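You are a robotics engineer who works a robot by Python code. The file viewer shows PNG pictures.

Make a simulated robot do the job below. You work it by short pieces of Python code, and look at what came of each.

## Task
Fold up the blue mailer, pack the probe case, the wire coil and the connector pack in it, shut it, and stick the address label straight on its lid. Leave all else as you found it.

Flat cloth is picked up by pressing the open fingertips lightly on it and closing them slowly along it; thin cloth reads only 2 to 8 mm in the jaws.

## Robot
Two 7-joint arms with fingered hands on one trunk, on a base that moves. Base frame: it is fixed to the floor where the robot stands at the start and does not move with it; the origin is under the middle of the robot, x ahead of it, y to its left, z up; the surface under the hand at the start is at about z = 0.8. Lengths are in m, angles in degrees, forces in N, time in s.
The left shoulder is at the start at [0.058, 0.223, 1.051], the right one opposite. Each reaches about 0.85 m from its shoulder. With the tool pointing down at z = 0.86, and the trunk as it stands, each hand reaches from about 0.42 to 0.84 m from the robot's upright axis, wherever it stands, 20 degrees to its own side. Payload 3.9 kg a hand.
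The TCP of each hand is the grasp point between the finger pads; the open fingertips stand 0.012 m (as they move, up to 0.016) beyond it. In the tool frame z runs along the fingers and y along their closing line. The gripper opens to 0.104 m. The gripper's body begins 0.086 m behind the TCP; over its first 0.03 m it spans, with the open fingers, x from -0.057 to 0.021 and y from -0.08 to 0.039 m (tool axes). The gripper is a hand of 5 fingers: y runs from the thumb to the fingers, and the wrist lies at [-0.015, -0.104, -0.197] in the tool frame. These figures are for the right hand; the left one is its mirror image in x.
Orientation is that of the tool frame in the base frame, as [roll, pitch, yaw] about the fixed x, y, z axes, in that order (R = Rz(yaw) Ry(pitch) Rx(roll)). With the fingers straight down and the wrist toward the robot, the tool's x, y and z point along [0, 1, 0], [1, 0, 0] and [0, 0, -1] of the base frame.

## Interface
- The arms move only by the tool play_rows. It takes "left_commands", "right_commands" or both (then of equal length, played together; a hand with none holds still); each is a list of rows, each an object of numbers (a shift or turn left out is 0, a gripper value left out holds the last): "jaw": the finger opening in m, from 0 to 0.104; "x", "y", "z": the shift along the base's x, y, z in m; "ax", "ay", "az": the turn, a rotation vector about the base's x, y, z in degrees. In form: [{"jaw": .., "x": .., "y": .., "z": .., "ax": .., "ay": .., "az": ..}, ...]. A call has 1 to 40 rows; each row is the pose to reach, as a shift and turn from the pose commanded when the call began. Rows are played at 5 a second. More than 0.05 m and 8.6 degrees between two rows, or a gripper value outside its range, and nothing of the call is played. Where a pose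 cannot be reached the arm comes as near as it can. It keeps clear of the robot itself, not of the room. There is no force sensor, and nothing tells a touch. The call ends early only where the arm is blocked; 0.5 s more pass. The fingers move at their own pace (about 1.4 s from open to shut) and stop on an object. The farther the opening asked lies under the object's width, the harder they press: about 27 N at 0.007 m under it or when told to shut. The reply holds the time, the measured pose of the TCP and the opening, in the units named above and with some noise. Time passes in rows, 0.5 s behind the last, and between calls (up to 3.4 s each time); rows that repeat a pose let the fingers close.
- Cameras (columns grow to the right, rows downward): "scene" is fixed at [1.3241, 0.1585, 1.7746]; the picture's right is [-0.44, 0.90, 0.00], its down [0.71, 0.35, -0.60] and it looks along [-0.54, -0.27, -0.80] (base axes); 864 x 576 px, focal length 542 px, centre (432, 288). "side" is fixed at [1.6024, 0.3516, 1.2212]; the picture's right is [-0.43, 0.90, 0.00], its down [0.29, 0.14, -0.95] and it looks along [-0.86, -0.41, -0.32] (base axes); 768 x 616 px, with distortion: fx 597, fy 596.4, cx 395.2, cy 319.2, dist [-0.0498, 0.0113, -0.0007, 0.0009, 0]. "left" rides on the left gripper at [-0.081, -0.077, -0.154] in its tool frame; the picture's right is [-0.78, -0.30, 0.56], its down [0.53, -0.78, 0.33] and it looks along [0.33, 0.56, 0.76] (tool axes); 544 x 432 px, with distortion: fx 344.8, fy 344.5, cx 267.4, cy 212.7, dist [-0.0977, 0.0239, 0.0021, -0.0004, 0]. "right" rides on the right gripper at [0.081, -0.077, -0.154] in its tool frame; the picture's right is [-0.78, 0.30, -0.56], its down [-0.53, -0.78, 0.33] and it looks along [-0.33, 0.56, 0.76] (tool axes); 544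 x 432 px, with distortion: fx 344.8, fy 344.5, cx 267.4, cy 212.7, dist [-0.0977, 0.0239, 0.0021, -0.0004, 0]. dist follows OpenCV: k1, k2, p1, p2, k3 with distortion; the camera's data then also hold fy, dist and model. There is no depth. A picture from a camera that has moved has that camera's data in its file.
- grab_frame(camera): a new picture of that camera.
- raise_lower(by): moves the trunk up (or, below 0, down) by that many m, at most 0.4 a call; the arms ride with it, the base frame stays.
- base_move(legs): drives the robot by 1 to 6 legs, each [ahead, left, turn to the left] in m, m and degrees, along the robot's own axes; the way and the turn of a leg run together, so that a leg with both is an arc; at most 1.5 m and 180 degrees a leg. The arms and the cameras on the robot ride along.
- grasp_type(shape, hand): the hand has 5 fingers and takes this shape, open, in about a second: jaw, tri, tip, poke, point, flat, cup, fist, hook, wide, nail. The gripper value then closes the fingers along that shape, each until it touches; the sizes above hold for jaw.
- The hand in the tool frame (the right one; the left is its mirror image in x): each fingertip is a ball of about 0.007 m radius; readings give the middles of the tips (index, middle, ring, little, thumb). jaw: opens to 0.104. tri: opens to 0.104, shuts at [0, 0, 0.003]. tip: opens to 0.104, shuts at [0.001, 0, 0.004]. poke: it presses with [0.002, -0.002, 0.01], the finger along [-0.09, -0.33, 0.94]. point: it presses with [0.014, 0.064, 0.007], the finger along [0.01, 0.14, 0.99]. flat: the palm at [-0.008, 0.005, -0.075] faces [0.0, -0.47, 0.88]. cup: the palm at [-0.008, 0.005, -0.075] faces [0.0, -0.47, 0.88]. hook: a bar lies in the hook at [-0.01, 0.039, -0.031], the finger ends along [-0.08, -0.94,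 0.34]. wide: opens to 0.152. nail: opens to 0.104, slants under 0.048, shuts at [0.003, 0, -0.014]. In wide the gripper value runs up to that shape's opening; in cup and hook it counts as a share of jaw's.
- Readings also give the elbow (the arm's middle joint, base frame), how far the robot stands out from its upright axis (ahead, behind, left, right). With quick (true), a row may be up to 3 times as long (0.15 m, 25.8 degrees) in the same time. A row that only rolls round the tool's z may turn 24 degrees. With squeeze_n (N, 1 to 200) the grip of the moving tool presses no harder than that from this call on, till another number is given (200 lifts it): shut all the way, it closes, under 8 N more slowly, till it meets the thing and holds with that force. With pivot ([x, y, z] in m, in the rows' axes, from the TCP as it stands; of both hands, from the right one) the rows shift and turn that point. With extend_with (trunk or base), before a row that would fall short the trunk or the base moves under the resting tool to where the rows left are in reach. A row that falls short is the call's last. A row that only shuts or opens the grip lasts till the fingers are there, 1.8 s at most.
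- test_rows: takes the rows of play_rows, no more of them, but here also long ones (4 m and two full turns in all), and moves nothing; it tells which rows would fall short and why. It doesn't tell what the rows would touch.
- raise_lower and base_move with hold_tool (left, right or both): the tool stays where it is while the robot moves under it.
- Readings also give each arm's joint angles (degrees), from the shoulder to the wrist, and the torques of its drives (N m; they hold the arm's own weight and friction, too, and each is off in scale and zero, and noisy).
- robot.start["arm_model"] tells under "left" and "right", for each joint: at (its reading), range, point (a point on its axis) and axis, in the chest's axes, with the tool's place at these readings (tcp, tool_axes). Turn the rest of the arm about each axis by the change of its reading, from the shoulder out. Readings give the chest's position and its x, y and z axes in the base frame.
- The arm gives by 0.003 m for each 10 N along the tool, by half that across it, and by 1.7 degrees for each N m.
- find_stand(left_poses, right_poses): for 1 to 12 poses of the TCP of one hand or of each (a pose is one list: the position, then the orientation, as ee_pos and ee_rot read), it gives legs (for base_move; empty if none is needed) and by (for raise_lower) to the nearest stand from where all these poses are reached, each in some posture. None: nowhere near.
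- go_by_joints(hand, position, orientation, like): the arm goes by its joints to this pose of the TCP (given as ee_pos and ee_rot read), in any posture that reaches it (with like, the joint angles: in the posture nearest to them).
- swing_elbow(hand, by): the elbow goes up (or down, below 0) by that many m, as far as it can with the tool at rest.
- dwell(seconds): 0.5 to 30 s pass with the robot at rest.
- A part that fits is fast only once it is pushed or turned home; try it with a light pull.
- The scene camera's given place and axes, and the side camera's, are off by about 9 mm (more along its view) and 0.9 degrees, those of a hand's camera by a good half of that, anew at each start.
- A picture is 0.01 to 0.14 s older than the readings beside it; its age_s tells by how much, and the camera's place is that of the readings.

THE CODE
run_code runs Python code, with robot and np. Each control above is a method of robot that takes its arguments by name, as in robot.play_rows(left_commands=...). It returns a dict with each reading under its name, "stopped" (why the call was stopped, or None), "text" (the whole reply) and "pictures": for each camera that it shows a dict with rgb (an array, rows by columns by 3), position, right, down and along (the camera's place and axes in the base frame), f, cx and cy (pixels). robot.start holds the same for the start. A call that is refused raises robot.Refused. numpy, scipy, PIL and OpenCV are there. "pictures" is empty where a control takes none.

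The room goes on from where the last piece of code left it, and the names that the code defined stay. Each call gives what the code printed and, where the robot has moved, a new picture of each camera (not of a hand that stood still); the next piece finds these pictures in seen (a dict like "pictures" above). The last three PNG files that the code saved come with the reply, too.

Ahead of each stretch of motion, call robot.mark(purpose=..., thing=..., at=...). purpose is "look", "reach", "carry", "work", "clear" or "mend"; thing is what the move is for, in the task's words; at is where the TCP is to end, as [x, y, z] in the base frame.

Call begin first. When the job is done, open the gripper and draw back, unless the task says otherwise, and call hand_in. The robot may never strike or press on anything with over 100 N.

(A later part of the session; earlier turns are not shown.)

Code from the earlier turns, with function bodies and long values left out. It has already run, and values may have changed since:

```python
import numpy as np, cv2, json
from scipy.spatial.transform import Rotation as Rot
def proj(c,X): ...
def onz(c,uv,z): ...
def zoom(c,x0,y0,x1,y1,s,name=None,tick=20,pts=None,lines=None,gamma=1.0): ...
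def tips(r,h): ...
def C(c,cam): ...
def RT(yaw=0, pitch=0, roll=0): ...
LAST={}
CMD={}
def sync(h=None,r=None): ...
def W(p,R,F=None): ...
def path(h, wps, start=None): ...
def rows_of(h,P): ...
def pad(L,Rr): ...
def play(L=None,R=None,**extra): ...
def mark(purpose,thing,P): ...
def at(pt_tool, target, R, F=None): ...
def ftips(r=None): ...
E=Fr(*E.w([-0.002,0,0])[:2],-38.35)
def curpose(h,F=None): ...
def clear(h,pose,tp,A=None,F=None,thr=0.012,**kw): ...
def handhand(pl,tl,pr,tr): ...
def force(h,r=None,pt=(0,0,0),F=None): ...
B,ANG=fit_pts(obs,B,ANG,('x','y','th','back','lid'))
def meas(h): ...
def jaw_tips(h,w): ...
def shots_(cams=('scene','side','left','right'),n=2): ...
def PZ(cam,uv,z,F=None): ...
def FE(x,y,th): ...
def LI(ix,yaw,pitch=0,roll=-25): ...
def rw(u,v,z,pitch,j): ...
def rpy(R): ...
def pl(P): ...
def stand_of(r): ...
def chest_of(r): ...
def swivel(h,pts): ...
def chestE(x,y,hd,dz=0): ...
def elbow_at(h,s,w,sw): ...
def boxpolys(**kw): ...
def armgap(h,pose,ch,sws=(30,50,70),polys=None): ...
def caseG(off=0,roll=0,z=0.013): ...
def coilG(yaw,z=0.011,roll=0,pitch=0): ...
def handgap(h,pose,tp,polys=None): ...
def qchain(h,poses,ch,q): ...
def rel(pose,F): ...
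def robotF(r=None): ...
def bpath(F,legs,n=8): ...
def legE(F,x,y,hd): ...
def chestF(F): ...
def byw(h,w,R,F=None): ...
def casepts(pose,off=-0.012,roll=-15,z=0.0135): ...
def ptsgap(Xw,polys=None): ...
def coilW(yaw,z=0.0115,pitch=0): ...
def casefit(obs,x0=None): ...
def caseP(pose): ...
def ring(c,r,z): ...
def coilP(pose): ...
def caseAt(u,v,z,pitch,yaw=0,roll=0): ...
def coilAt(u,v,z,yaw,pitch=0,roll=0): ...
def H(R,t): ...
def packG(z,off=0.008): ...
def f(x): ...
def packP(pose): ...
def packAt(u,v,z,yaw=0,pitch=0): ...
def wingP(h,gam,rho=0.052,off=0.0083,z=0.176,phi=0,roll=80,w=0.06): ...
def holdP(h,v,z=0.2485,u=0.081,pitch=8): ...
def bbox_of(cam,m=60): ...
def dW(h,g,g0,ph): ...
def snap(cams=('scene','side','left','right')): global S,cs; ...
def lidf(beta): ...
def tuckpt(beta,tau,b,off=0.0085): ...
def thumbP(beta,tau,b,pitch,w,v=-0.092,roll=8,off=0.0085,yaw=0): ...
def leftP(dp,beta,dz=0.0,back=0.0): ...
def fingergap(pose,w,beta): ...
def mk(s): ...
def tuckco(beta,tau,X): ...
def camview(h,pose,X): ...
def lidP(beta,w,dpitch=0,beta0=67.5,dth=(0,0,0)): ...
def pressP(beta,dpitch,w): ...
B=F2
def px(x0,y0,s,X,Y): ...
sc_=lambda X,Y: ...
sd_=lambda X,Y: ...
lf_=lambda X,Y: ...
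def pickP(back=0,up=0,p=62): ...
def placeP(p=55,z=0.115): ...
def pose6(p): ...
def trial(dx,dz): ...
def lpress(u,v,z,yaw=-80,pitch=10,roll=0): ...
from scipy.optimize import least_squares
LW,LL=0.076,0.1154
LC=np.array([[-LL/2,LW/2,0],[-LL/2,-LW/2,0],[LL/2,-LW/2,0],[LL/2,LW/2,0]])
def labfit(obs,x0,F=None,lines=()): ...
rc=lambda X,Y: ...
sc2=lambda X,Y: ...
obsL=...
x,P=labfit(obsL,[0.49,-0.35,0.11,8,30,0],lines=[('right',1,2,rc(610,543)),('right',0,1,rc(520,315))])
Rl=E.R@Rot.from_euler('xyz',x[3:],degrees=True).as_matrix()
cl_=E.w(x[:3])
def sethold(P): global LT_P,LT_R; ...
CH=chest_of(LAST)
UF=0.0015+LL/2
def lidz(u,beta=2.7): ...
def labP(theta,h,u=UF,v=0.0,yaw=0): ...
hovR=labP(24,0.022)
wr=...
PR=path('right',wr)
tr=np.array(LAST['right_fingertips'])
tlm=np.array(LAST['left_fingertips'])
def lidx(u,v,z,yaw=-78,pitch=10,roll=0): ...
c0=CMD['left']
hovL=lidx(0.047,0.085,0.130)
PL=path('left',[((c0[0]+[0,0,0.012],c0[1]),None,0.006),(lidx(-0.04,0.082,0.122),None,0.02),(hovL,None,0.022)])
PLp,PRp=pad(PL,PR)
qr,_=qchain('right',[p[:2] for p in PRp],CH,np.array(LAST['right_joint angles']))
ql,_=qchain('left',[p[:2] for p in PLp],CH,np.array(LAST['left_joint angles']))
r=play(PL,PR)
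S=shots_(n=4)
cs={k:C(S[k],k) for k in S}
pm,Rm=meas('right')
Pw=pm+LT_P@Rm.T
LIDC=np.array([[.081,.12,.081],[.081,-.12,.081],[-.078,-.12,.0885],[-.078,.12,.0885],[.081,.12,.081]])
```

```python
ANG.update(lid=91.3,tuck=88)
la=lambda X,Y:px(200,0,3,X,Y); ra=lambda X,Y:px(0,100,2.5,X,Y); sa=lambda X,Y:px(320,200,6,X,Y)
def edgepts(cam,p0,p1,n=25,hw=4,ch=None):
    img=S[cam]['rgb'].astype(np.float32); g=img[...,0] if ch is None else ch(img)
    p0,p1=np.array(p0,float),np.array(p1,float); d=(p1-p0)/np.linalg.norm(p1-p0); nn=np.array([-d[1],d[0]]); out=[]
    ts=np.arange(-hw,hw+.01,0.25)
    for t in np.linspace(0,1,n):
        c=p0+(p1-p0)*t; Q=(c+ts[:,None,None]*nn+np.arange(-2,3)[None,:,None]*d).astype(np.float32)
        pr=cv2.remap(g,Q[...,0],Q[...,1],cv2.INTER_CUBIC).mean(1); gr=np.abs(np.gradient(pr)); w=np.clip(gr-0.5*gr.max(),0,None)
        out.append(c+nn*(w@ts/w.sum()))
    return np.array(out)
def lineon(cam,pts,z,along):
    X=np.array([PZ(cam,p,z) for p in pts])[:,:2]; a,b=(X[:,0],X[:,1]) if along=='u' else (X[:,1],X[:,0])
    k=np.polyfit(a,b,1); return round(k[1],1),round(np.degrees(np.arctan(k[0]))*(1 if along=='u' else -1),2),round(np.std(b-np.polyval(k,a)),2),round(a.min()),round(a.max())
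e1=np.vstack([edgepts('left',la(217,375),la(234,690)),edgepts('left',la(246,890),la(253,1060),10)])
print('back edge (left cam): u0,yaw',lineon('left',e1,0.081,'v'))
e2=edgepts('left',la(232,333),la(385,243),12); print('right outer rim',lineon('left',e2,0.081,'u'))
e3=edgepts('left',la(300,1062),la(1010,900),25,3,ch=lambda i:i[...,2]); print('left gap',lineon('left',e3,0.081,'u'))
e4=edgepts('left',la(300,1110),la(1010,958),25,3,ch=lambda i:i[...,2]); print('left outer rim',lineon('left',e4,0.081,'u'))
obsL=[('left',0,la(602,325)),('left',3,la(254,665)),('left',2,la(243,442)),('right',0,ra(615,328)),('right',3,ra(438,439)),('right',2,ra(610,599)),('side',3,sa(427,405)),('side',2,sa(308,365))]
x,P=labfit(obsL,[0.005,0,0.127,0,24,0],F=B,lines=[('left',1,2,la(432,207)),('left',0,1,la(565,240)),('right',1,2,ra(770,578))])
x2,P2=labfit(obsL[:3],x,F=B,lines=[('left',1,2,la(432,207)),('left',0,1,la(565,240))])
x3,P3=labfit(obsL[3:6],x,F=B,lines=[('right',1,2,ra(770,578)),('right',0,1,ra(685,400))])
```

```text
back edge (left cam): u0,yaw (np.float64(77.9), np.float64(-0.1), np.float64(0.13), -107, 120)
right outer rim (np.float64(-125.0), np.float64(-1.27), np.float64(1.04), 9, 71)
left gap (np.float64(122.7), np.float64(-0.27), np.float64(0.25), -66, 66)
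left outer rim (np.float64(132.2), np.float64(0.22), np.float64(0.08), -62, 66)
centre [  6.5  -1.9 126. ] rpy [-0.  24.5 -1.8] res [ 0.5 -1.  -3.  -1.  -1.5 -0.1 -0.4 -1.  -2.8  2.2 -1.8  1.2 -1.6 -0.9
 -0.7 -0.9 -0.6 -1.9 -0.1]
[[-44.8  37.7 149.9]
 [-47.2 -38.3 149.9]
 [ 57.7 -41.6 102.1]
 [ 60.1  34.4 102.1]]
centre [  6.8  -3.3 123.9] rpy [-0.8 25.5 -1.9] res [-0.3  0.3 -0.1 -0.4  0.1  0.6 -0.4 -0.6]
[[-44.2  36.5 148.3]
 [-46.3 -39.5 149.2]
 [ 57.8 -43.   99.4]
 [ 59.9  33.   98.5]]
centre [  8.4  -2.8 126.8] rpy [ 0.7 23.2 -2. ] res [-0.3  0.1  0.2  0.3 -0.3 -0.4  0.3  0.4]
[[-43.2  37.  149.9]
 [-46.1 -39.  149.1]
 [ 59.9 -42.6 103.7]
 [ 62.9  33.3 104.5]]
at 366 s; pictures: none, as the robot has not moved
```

```python
sync()
Pb=(B.l(P2)+B.l(P3))/2; far=(Pb[2]+Pb[3])/2; print(np.round(far*1000,1))
pR2,RR2=curpose('right'); Rz_=Rot.from_euler('z',1.9,degrees=True).as_matrix()
tgt=np.array([0.057,0.0,0.0805])
def layP(h,dth=0):
    p=tgt+Rz_@(pR2-far)+[0,0,h]
    t0,t1=np.radians(24.4),np.radians(24.4-dth)
    p=p+0.1024*np.array([np.cos(t0)-np.cos(t1),0,np.sin(t1)-np.sin(t0)])
    return W(p,Rz_@RR2)
PR=[(*layP(h,d),None) for h,d in((0.013,0),(0.006,0),(0.002,0),(0,1.5),(0,4.5),(0,7.5),(0,9))]
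tr=np.array(LAST['right_fingertips']); tlm=np.array(LAST['left_fingertips'])
print([np.round(B.l(p[0])*1000,1).tolist() for p in PR],clear('right',PR[-1],tr,thr=0.02))
hov2=lidx(0.046,0.004,0.106)
PL=path('left',[(lidx(0.047,0.04,0.119),None,0.016),(hov2,None,0.010)])
print(len(PL),handhand(hov2,tlm,PR[-1],tr),camview('left',hov2,B.w(np.array([[-0.054,0.038,0.11],[-0.054,-0.038,0.11],[0.057,-0.038,0.081],[0.057,0.038,0.081]]))).tolist())
mark('carry','address label: lay its far edge on the lid, square to the edges',PR)
r=play(PL,PR)
ftips(); print(force('left'),force('right'))
S=shots_(n=4); cs={k:C(S[k],k) for k in S}
zoom(S['left'],200,0,544,400,3,'a.png',gamma=0.8)
zoom(S['right'],0,100,420,432,2.5,'b.png',gamma=0.7)
zoom(S['side'],320,200,500,340,6,'c.png',gamma=0.8)
```

```text
[ 60.1  -4.8 101.5]
[[-40.5, 0.7, 138.2], [-40.5, 0.7, 131.2], [-40.5, 0.7, 127.2], [-41.6, 0.7, 122.7], [-43.6, 0.7, 117.7], [-45.3, 0.7, 112.6], [-46.0, 0.7, 110.1]] front:th:15 lid:th:16 tuck:th:17
7 Lix-Rmid:73 [[496.0, 253.0], [433.0, 124.0], [285.0, 225.0], [293.0, 335.0]]
t 368.4 stopped None
  left B [ 54.8  10.1 109.9] rot [170.2, -0.1, -15.4] w 0.0 wide q [69.7, 35.9, -80.8, 90.6, 92.0, -42.5, -27.3] tq [15.77, 1.51, 9.32, 1.45, 0.37, 0.69, -0.23]
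  right B [-45.1   3.1 110.8] rot [114.3, 12.5, 70.3] w 0.0 jaw q [1.0, 18.8, -56.5, 110.8, -93.3, -42.4, 83.6] tq [3.59, -1.72, 1.92, 8.28, -0.63, -0.02, 0.05]
    left off cmd (B, mm) [ 1.  -0.3  0.4] deg 0.4
    right off cmd (B, mm) [0.9 2.4 0.7] deg 0.3
  left tips B: ix [ 47.    3.8 106.4] mid [ 66.4   8.3 107.9] th [ 55.1  11.6 107.7] tool ix/th [-0.0089, 0.0039, 0.0042] [0.0006, -0.0018, 0.0019]
  right tips B: ix [-41.7  10.7 112.9] mid [-40.6  -7.3 114. ] th [-45.6   2.8 104.5] tool ix/th [0.0064, 0.005, 0.0025] [0.0011, -0.0059, 0.0021]
(array([ 0.1, -0.3, -0.7]), 1.2) (array([0.4, 0.4, 1.4]), 1.4)
at 368 s; pictures: scene, right, left, side, a.png, b.png, c.png
```

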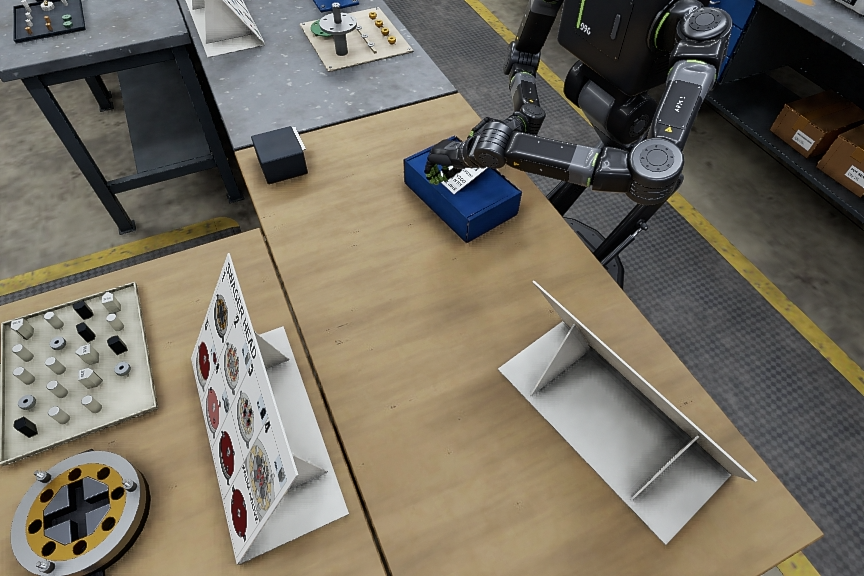

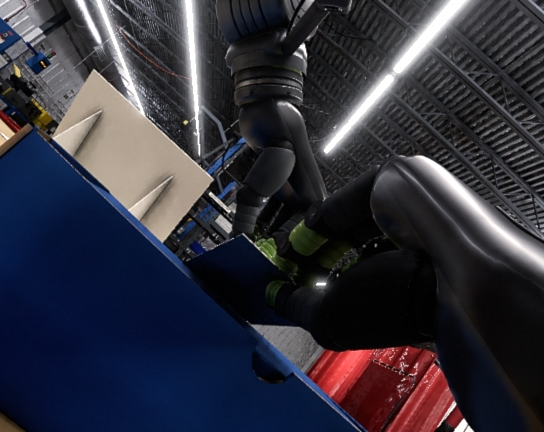

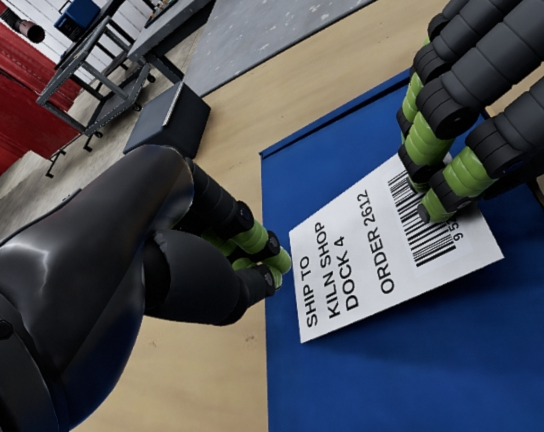

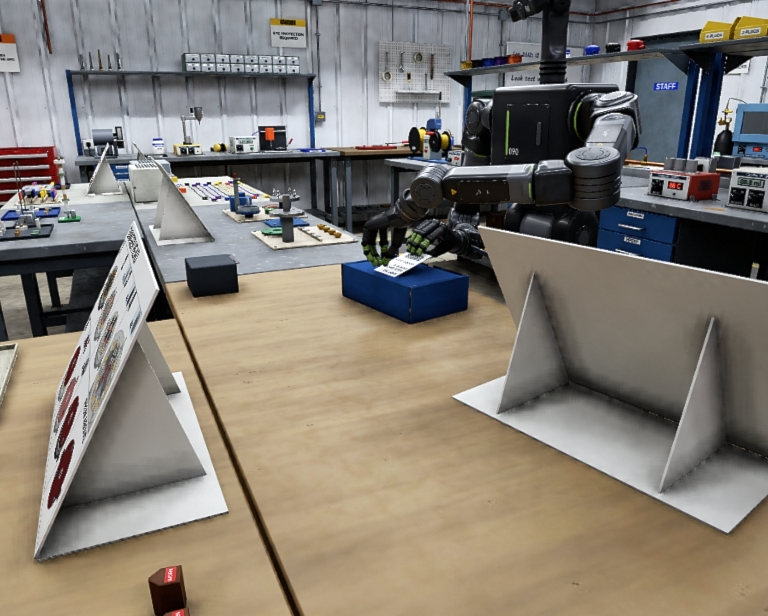

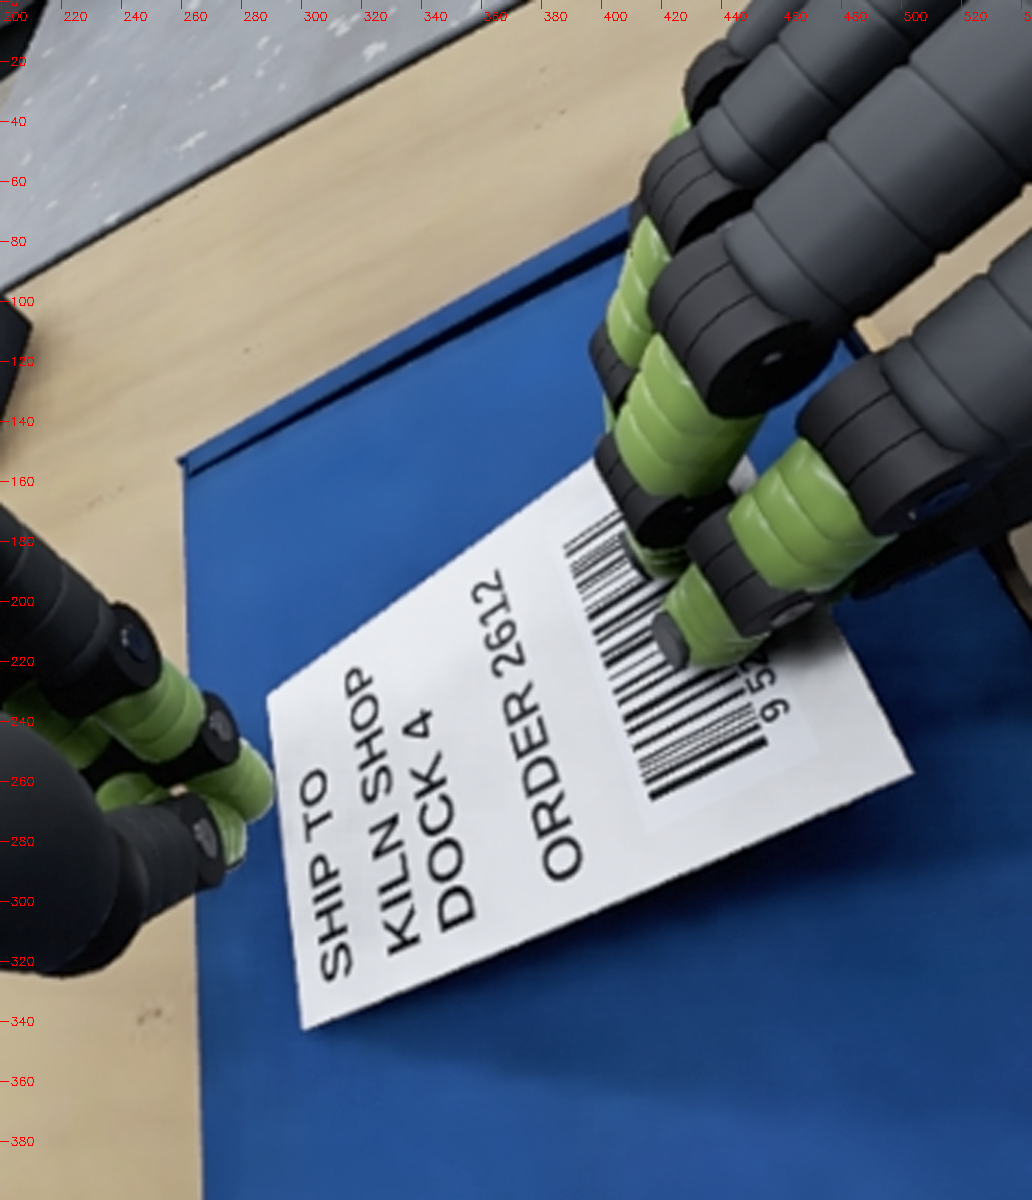

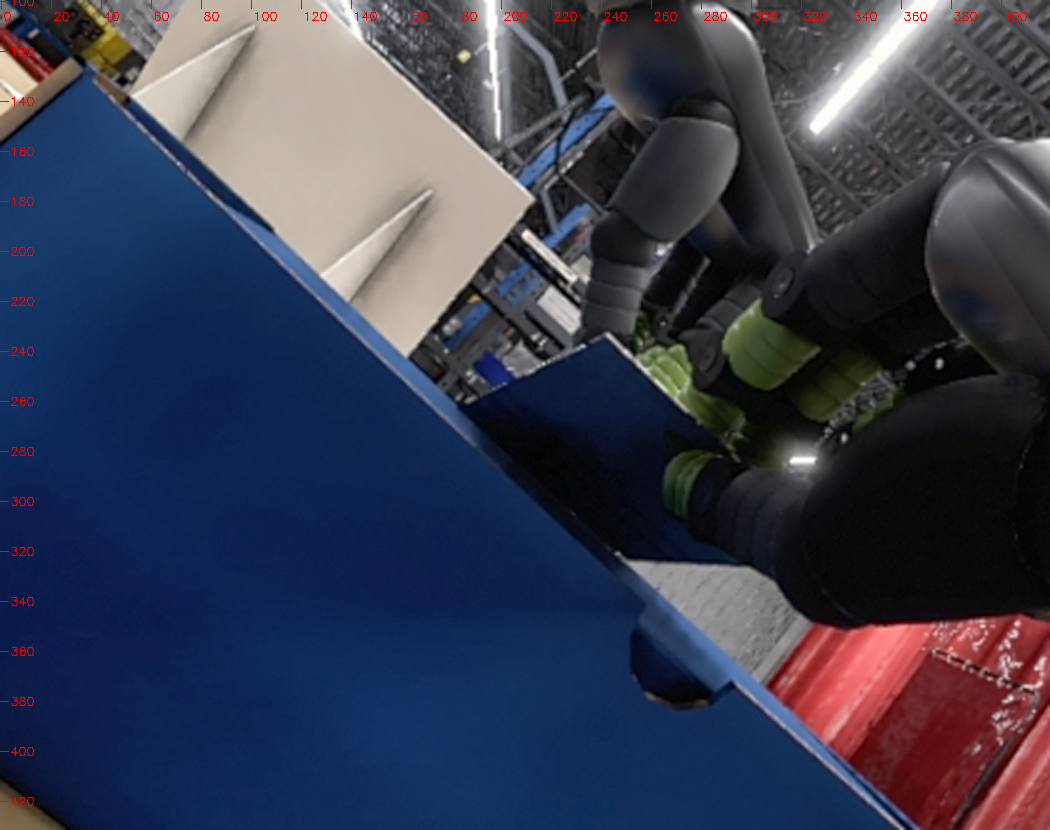

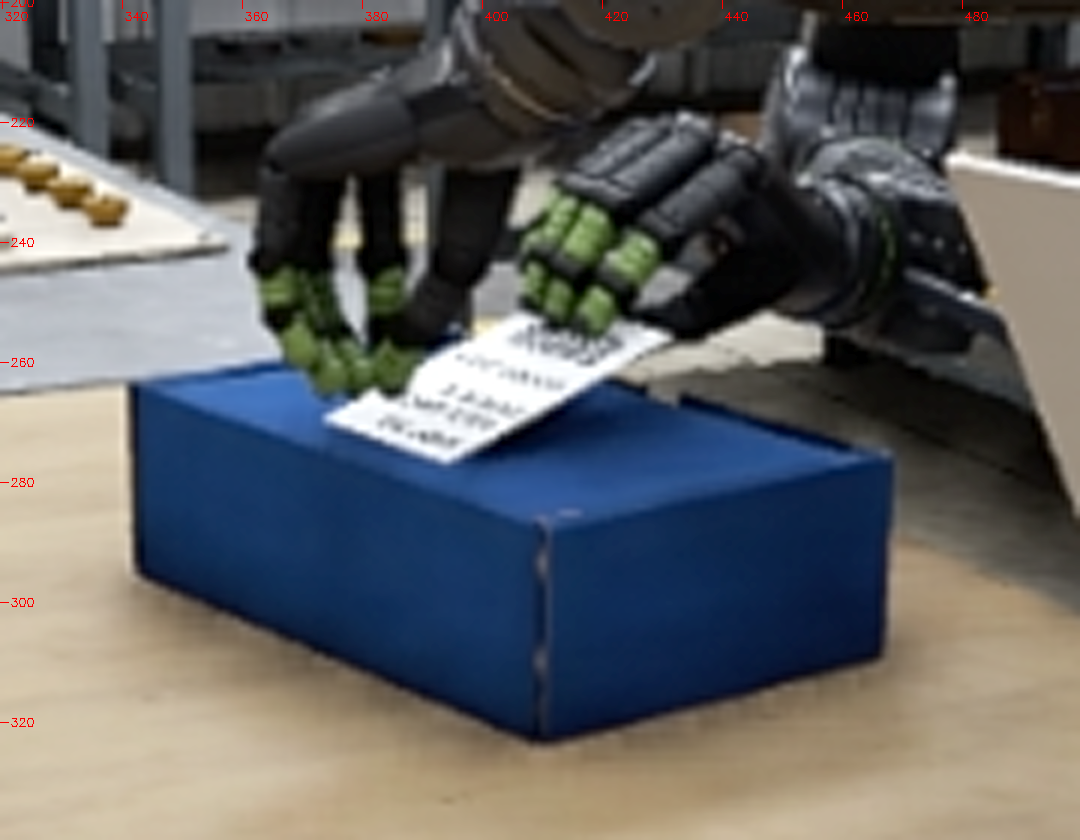

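```python
for z in (0.079,0.081):
    e1=np.vstack([edgepts('left',la(183,500),la(188,640),10),edgepts('left',la(196,920),la(202,1180),15)])
    print(z,'back edge',lineon('left',e1,z,'v'))
    e2=edgepts('left',la(200,446),la(610,217),20); print('  right outer rim',lineon('left',e2,z,'u'))
    e5=edgepts('left',la(281,845),la(300,1015),15,3); e6=edgepts('left',la(268,705),la(271,735),4,3); print('  label far edge',lineon('left',np.vstack([e5,e6]),z-0.0005,'v'))
    print('  corners',PZ('left',la(302,1030),z-0.0005),PZ('left',la(266,697),z-0.0005))
eL=edgepts('left',la(320,1022),la(895,780),8,3); eR=edgepts('left',la(280,687),la(575,468),6,3); eN=edgepts('left',la(905,758),la(845,635),4,3)
lines=[('left',0,3,p) for p in eL]+[('left',1,2,p) for p in eR]+[('left',0,1,p) for p in eN]+[('left',2,3,p) for p in np.vstack([e5[::3],e6[::2]])]
x,P=labfit([('left',0,la(914,773)),('left',3,la(302,1030)),('left',2,la(266,697))],[0,0,0.095,0,15,0],F=B,lines=lines)
print('left ix in label frame',np.round((tips(LAST,'left')[[0,1,4]]-B.w(x[:3]))@(B.R@Rot.from_euler('xyz',x[3:],degrees=True).as_matrix())*1000,1))
print('right tips in label frame',np.round((tips(LAST,'right')[[0,1,4]]-B.w(x[:3]))@(B.R@Rot.from_euler('xyz',x[3:],degrees=True).as_matrix())*1000,1))
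```

```text
0.079 back edge (np.float64(80.4), np.float64(-0.02), np.float64(0.1), -111, 65)
  right outer rim (np.float64(-130.9), np.float64(0.6), np.float64(0.07), -52, 74)
  label far edge (np.float64(57.4), np.float64(1.55), np.float64(0.07), -33, 38)
  corners [56.4 41.4 78.5] [ 58.4 -35.1  78.5]
0.081 back edge (np.float64(78.9), np.float64(-0.03), np.float64(0.11), -109, 65)
  right outer rim (np.float64(-128.2), np.float64(0.6), np.float64(0.06), -52, 72)
  label far edge (np.float64(56.3), np.float64(1.55), np.float64(0.07), -31, 39)
  corners [55.2 42.1 80.5] [ 57.2 -33.5  80.5]
centre [ 2.4  2.7 94.9] rpy [-1.2 16.9  0.7] res [ 0.3  0.3  0.3  0.4 -0.   0.1  0.3 -0.2 -0.7 -0.6 -0.6 -0.3  0.2  0.7
  0.4  0.2  0.2 -0.1 -0.2 -0.3 -0.3  0.   0.1  0.2 -0.  -0.  -0.   0.
 -0.1 -0.  -0.1]
[[-53.5  40.  111. ]
 [-52.2 -35.9 112.5]
 [ 58.2 -34.7  78.9]
 [ 56.9  41.3  77.4]]
left ix in label frame [[39.4  0.1 24. ]
 [57.5  4.2 31.1]
 [46.8  7.7 27.8]]
right tips in label frame [[-47.3   8.4   4.5]
 [-46.8  -9.6   5.5]
 [-48.6   0.8  -4.8]]
at 368 s; pictures: none, as the robot has not moved
```

```python
sync()
pR3,RR3=curpose('right'); Rz_=Rot.from_euler('z',-0.7,degrees=True).as_matrix(); piv=np.array([0.0575,0.003,0.079])
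p3=W(piv+Rz_@(pR3-piv),Rz_@RR3)
c0=CMD['left']
PL=[(c0[0]+B.R@[0,-0.001,-d],c0[1],None) for d in (0.007,0.012,0.0155,0.0178)]
PR=[(*p3,None)]
mark('work','address label: pin its far end to the lid',PL)
r=play(PL,PR)
ftips(); print(force('left'),force('right'))
S=shots_(n=3); cs={k:C(S[k],k) for k in S}
zoom(S['left'],200,100,544,400,3,'a.png',gamma=0.8)
zoom(S['side'],340,220,460,300,9,'c.png',gamma=0.8)
```

```text
t 369.6 stopped None
  left B [56.2  9.7 93.6] rot [170.0, -0.1, -15.4] w 0.0 wide q [68.3, 35.3, -81.9, 89.0, 92.5, -40.5, -29.5] tq [13.9, 1.47, 7.04, 0.96, 0.12, 0.04, -0.28]
  right B [-45.5   3.6 109.3] rot [114.9, 12.9, 69.9] w 0.0 jaw q [0.8, 18.2, -56.5, 110.3, -93.3, -42.8, 83.1] tq [4.02, -0.84, 1.58, 8.31, -0.73, -0.1, 0.04]
    left off cmd (B, mm) [1.4 0.6 1.5] deg 0.2
    right off cmd (B, mm) [-0.4 -0.8 -1.5] deg 0.7
  left tips B: ix [50.1  3.5 90.1] mid [67.8  7.9 91.6] th [56.5 11.2 91.4] tool ix/th [-0.0072, 0.0041, 0.0043] [0.0006, -0.0018, 0.0019]
  right tips B: ix [-42.   11.1 111.3] mid [-41.1  -6.8 112.6] th [-46.    3.3 103. ] tool ix/th [0.0064, 0.005, 0.0025] [0.0011, -0.0059, 0.0021]
(array([-0.2, -0.2, -5.4]), 0.8) (array([-0.7, -0.3,  1.6]), 1.0)
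at 370 s; pictures: scene, left, side, a.png, c.png
```

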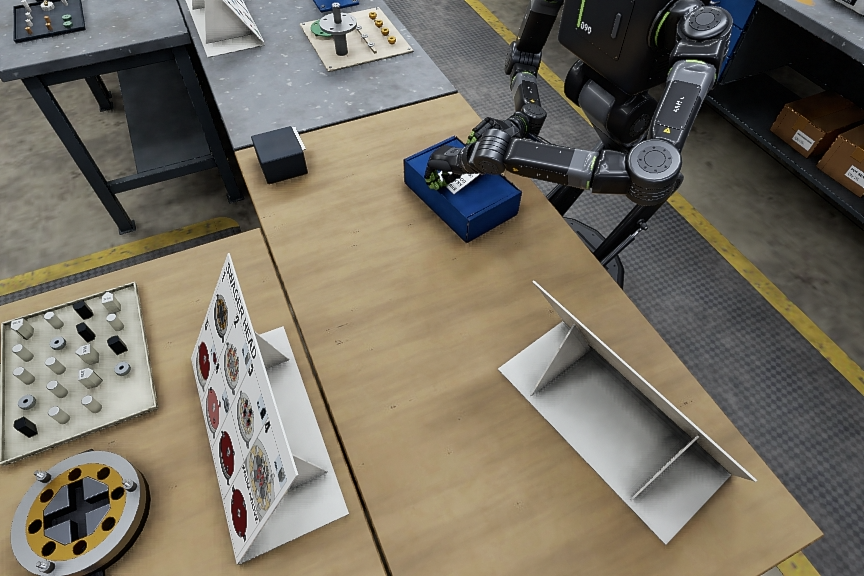

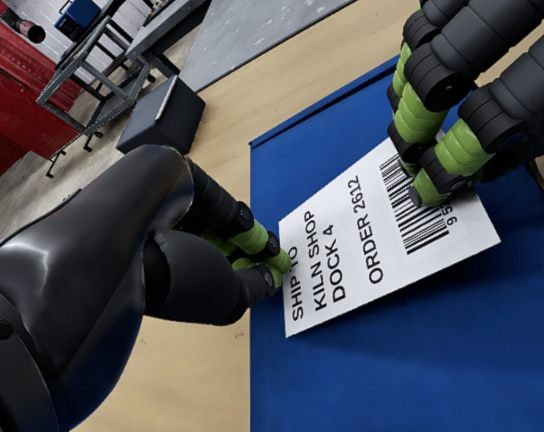

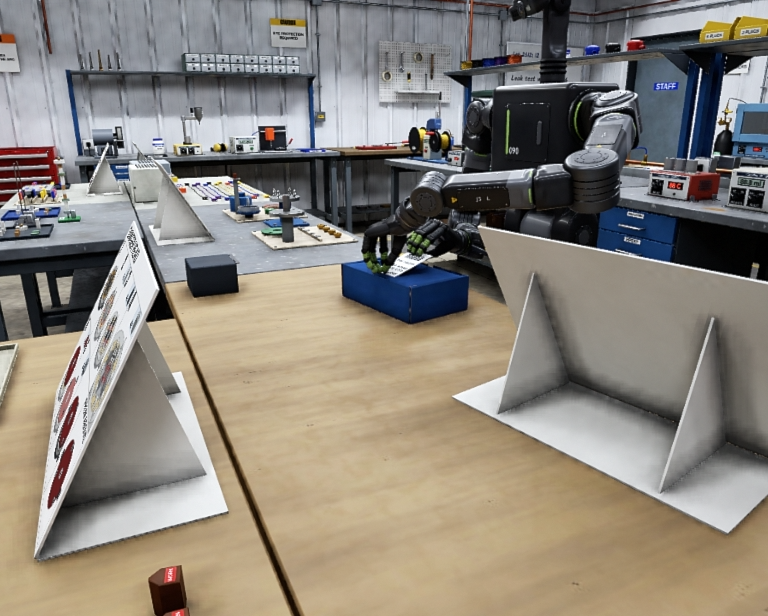

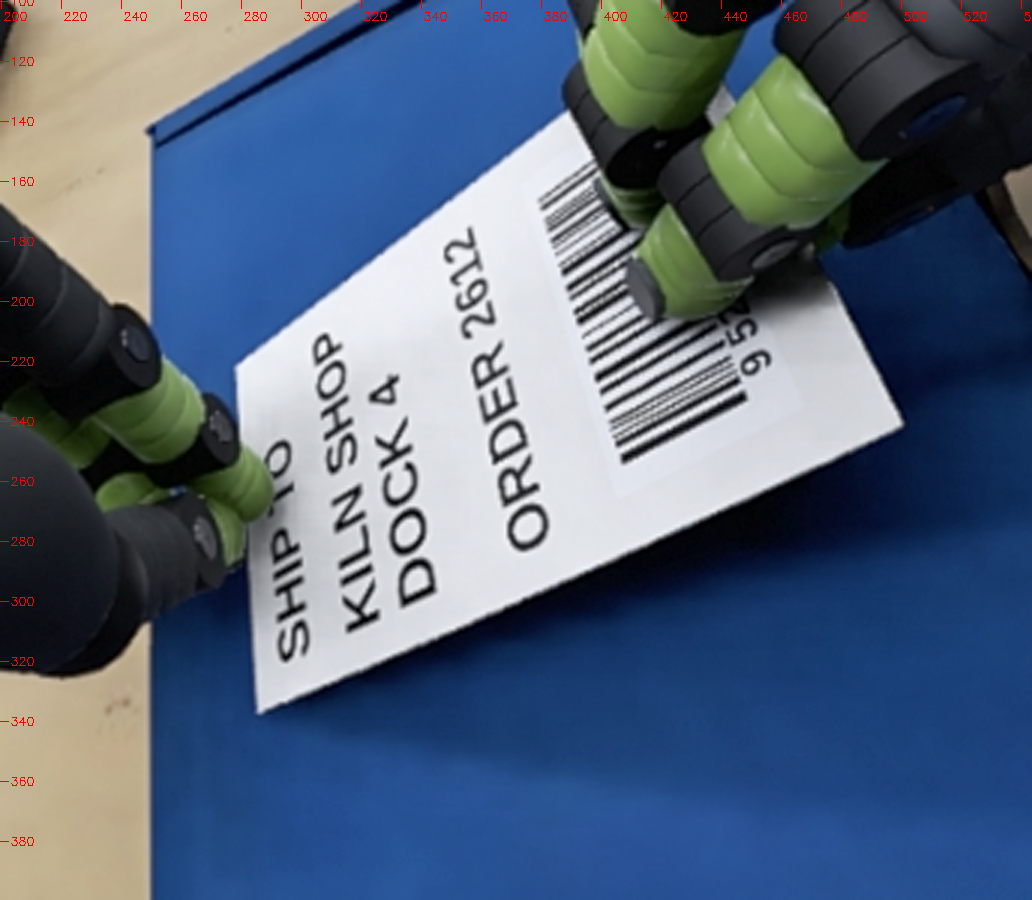

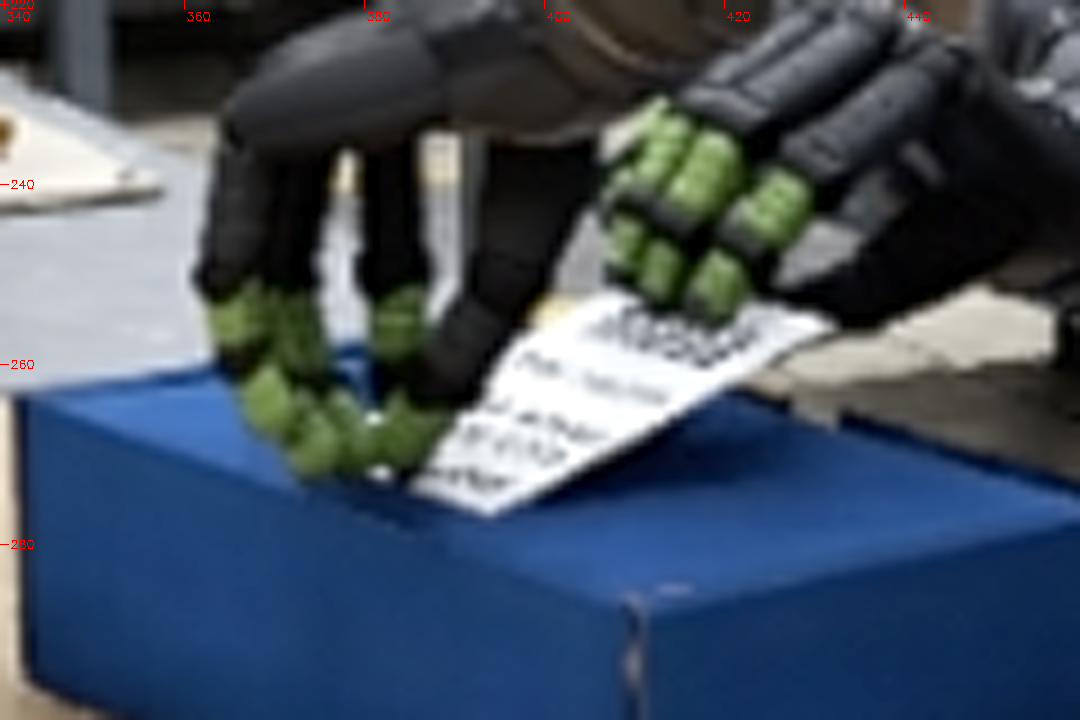

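```python
cR=CMD['right']; cL=CMD['left']
PR=[(cR[0]+B.R@np.array(d),cR[1],j) for d,j in (([0,0,0.001],0.016),([0,0,0.003],0.016),([0,0,0.003],0.016),([-0.006,0,0.003],None),([-0.014,0,0.003],None),([-0.024,0,0.003],None),([-0.036,0,0.006],None))]
PL=[(cL[0]+np.array([0,0,-d]),cL[1],None) for d in (0,0.0003,0.0006,0.001,0.0016,0.0024,0.0032)]
mark('clear','address label: let go and slide the thumb out from under it',PR)
r=play(PL,PR)
ftips(); print(force('left'),force('right'))
S=shots_(n=3); cs={k:C(S[k],k) for k in S}
zoom(S['left'],200,100,544,400,3,'a.png',gamma=0.8)
zoom(S['side'],340,220,480,300,8,'c.png',gamma=0.8)
```

```text
t 372.0 stopped None
  left B [55.9  8.  91.9] rot [169.8, 0.1, -15.4] w 0.0 wide q [67.9, 35.3, -81.7, 88.7, 92.6, -40.3, -29.9] tq [12.91, 1.1, 5.93, 0.65, -0.01, 0.07, -0.27]
  right B [-81.    6.1 114.4] rot [114.7, 12.9, 69.7] w 0.0183 jaw q [-3.6, 19.9, -58.5, 114.9, -95.9, -44.9, 81.5] tq [2.81, -1.96, 1.29, 7.92, -0.83, -0.12, 0.06]
    left off cmd (B, mm) [ 1.1 -1.   3. ] deg 0.4
    right off cmd (B, mm) [ 0.1  1.7 -2.4] deg 0.6
  left tips B: ix [49.   2.5 88. ] mid [67.5  6.2 89.9] th [56.4  8.7 91.2] tool ix/th [-0.0079, 0.0033, 0.0046] [0.0006, -0.0007, 0.0006]
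  right tips B: ix [-72.6  15.8 125.4] mid [-70.3  -0.9 128.7] th [-84.2   2.1  99.8] tool ix/th [0.006, 0.0154, 0.0033] [-0.0002, -0.0152, 0.003]
(array([ 0.7, -2.1, -8.4]), 0.4) (array([1.3, 0.2, 1.8]), 1.6)
at 372 s; pictures: scene, right, side, a.png, c.png
```

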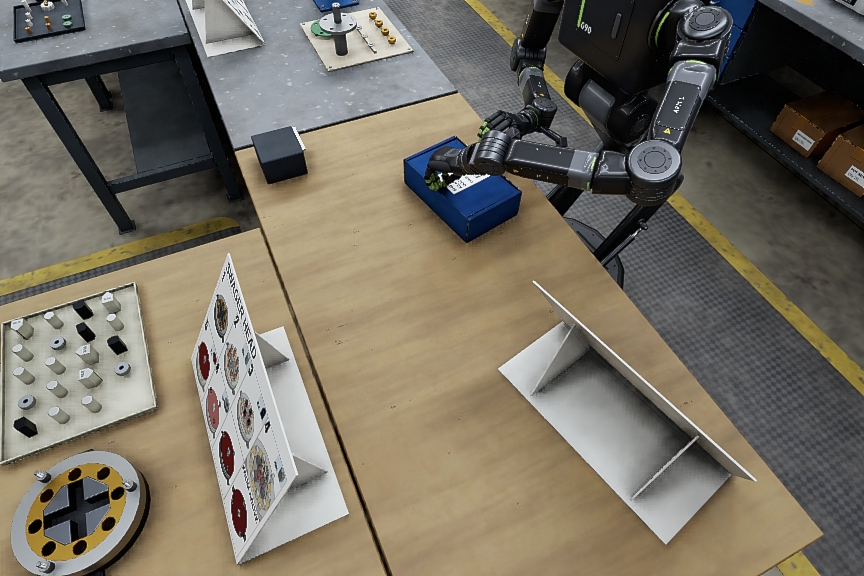

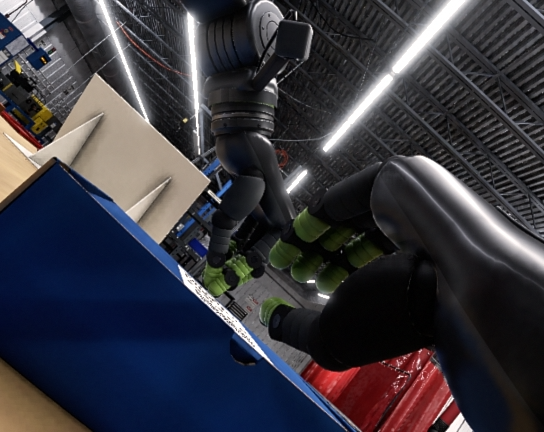

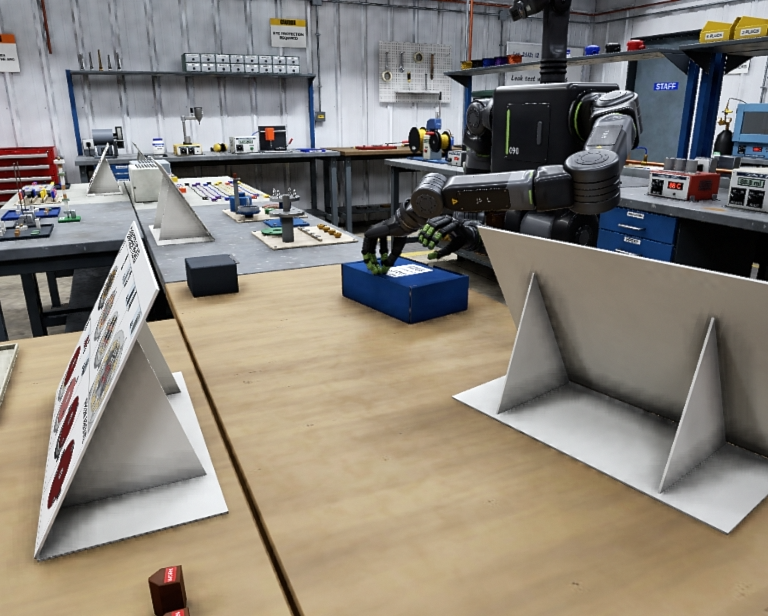

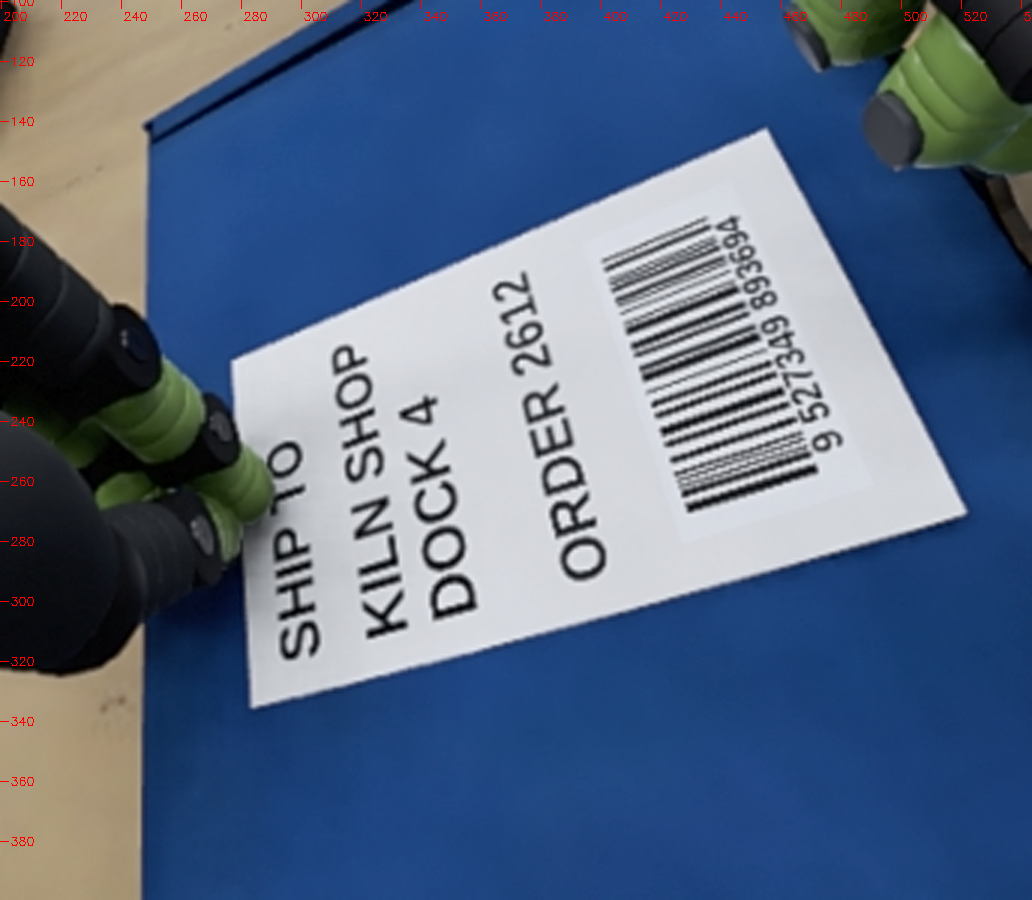

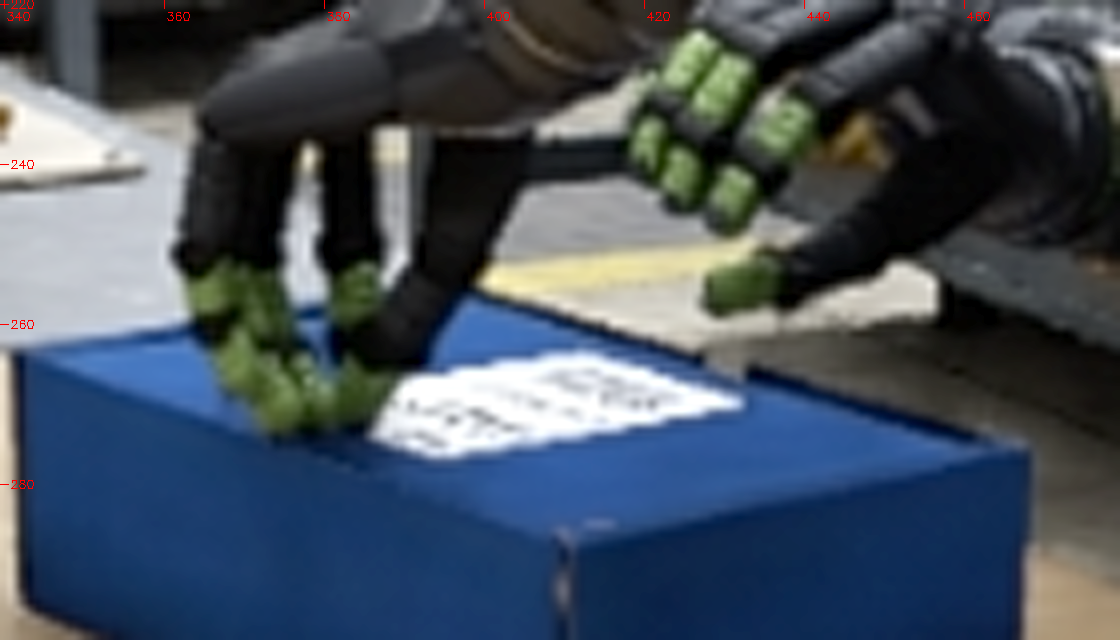

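```python
lb=lambda X,Y:px(200,100,3,X,Y)
def onlid(cam,uv,z0=0.079,sl=-1.3):
    z=z0
    for _ in range(4):
        X=B.l(np.ravel(onz(cs[cam],[uv],0.8+z))); z=z0+(0.081-X[0])*np.tan(np.radians(sl))
    return X
def lineL(cam,pts,along,**kw):
    X=np.array([onlid(cam,p,**kw) for p in pts])[:,:2]*1000; a,b=(X[:,0],X[:,1]) if along=='u' else (X[:,1],X[:,0])
    k=np.polyfit(a,b,1); return float(round(k[1],1)),float(round(np.degrees(np.arctan(k[0]))*(1 if along=='u' else -1),2))
for z0 in(0.079,0.081):
    print('z0',z0)
    print(' back edge',lineL('left',np.vstack([edgepts('left',lb(147,160),lb(146,290),10),edgepts('left',lb(143,640),lb(141,880),15)]),'v',z0=z0))
    print(' right rim',lineL('left',edgepts('left',lb(165,112),lb(350,10),15),'u',z0=z0,sl=0))
    print(' far',lineL('left',np.vstack([edgepts('left',lb(244,600),lb(250,695),8,3),edgepts('left',lb(232,368),lb(234,395),3,3)]),'v',z0=z0),'near',lineL('left',edgepts('left',lb(775,145),lb(958,498),15,3),'v',z0=z0))
    print(' left',lineL('left',edgepts('left',lb(270,704),lb(945,519),20,3),'u',z0=z0),'right',lineL('left',edgepts('left',lb(250,352),lb(750,134),20,3),'u',z0=z0))
```

```text
z0 0.079
 back edge (79.8, -0.1)
 right rim (-131.9, 0.52)
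 far (55.5, 0.33) near (-58.9, 0.37)
 left (40.3, 0.49) right (-36.1, 0.61)
z0 0.081
 back edge (78.2, -0.1)
 right rim (-128.9, 0.52)
 far (54.3, 0.33) near (-58.8, 0.37)
 left (41.0, 0.49) right (-34.4, 0.61)
at 372 s; pictures: none, as the robot has not moved
```

```python
sync('right'); CH=chest_of(LAST); cL=CMD['left']; ix0=B.l(tips(LAST,'left'))[0]
def lp(u,v,h): return (cL[0]+B.R@np.array([u-ix0[0],v-ix0[1],-0.0006-(ix0[0]-u)*0.026+h]),cL[1],None)
spots=[(0.040,-0.021),(-0.002,0.002),(-0.044,-0.021),(-0.044,0.025),(0.040,0.025)]
PL=[lp(ix0[0],ix0[1],0)]; cur=ix0[:2]
for sp in spots:
    sp=np.array(sp); n=int(np.ceil(np.linalg.norm(sp-cur)/0.03))
    PL.append(lp(*cur,0.011))
    for k in range(1,n+1): PL.append(lp(*(cur+(sp-cur)*k/n),0.013 if k<n else 0.011))
    PL+=[lp(*sp,0.005),lp(*sp,0),lp(*sp,0)]; cur=sp
PL.append(lp(*cur,0.012))
restL=lidx(0.045,0.20,0.17,-62,12)
PL+=path('left',[(lp(0.042,0.05,0.04)[:2],None,0.025),(restL,0.05,0.04)],start=PL[-1][:2])
restR=W([0.07,-0.28,0.165],RT(-4,45,0))
PR=path('right',[(W([-0.078,-0.02,0.135],RT(5,62,-10)),None,0.02),(W([-0.04,-0.12,0.158],RT(2,56,-6)),0.05,0.04),(restR,None,0.04)])
print(len(PL),len(PR))
PLp,PRp=pad(PL,PR); tlm=np.array(LAST['left_fingertips']); tr=jaw_tips('right',0.04)
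qr,_=qchain('right',[p[:2] for p in PR],CH,np.array(LAST['right_joint angles'])); ql,_=qchain('left',[p[:2] for p in PLp],CH,np.array(LAST['left_joint angles']))
print(np.round(B.R.T@CMD['right'][1],2),np.round(RT(5,62,-10),2))
for i,(a,b) in enumerate(zip(PLp,PRp)):
    if i<len(PR): print(i,np.round(B.l(b[0])*1000),qr[i],clear('right',b,tr,thr=0.02),armgap('right',b,CH,sws=(0,20,40)),handhand(a,tlm,b,tr))
print('left margins',min(k[1] for k in ql),armgap('left',restL,CH))
r=robot.test_rows(left_commands=rows_of('left',PLp[:40]),right_commands=rows_of('right',PRp[:40])); print(r['text'][:100])
```

```text
38 10
[[-0.11  0.39  0.91]
 [ 0.97  0.25  0.01]
 [-0.22  0.89 -0.41]] [[-0.09  0.45  0.89]
 [ 0.98  0.19 -0.  ]
 [-0.17  0.87 -0.46]]
0 [-79.  -7. 125.] (0, 25, 14) front:thT:11 lid:thT:16 tuck:thT:16 (359, 556, 169, 94) Lcam-Rix:87
1 [-78. -20. 135.] (0, 22, 15)  (343, 566, 172, 107) Lpalm-Rmid:93
2 [-65. -53. 143.] (0, 18, 22)  (328, 586, 165, 113) Lpalm-RixT:71
3 [-53. -87. 150.] (0, 15, 30)  (316, 606, 159, 123) Lix-RixT:70
4 [ -40. -120.  158.] (0, 14, 38)  (308, 628, 155, 135) Lix-RixT:83
5 [ -18. -152.  159.] (0, 15, 45)  (314, 644, 145, 134) Lix-RixT:101
6 [   4. -184.  161.] (0, 17, 51)  (325, 662, 142, 129) Lix-Rix:126
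7 [  26. -216.  162.] (0, 20, 55)  (340, 681, 145, 122) Lmid-RixT:166
8 [  48. -248.  164.] (0, 24, 59)  (359, 702, 155, 113) Lix-Rcam:159
9 [  70. -280.  165.] (0, 29, 62)  (381, 718, 168, 104) Lix-Rcam:171
left margins 32 (420, 186, 263, 143)
every row is in reach
left fingertips at the last pose, as now bent (base frame): [[0.517, -0.064, 0
at 372 s; pictures: scene, side
```

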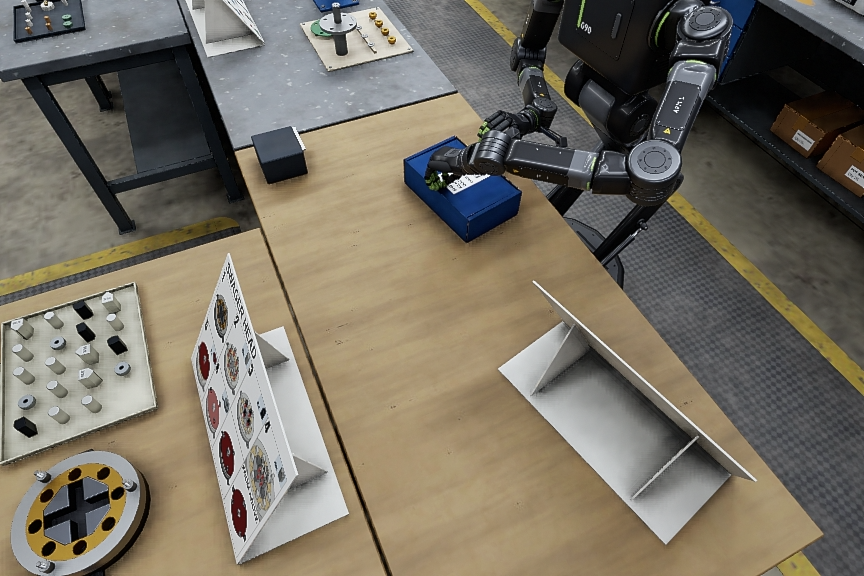

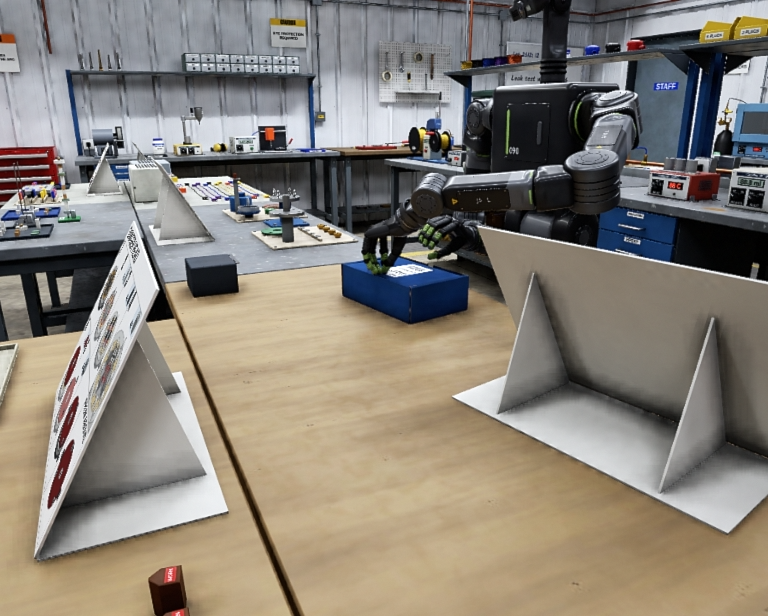

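```python
n1=[i for i,p in enumerate(PL) if np.allclose(p[0],lp(*spots[1],0)[0])][0]+1; print(n1)
mark('work','address label: press it onto the lid',PL[:n1])
r=play(PL[:n1],PR)
ftips(); print(force('left'))
S=shots_(n=3); cs={k:C(S[k],k) for k in S}
zoom(S['left'],150,60,544,432,2.6,'a.png',gamma=0.8)
```

```text
11
t 374.7 stopped None
  left B [ 5.   9.3 89. ] rot [169.7, -0.1, -15.3] w 0.0 wide q [67.1, 39.9, -84.6, 101.4, 81.8, -37.1, -16.7] tq [12.42, 0.95, 6.35, 1.01, 0.22, -0.05, -0.26]
  right B [  71.8 -280.6  166.6] rot [134.7, -0.1, 58.9] w 0.0495 jaw q [16.3, 48.0, -30.9, 116.2, -18.3, -41.1, 67.0] tq [7.98, 8.62, 6.21, 5.17, -0.78, 0.71, 0.08]
    left off cmd (B, mm) [1.2 0.7 2. ] deg 0.5
    right off cmd (B, mm) [ 1.8 -0.6  1.6] deg 0.3
  left tips B: ix [-1.9  3.7 85.1] mid [16.6  7.5 87. ] th [ 5.3 10.  86.7] tool ix/th [-0.0079, 0.0033, 0.0046] [0.0005, -0.001, 0.0022]
  right tips B: ix [  97.1 -276.4  186.6] mid [  95.9 -293.5  186.3] th [  50.9 -279.2  141.3] tool ix/th [0.006, 0.0318, 0.0037] [-0.0001, -0.0327, 0.0029]
(array([-0.7, -1. , -6.6]), 0.7)
at 375 s; pictures: scene, right, left, side, a.png
```

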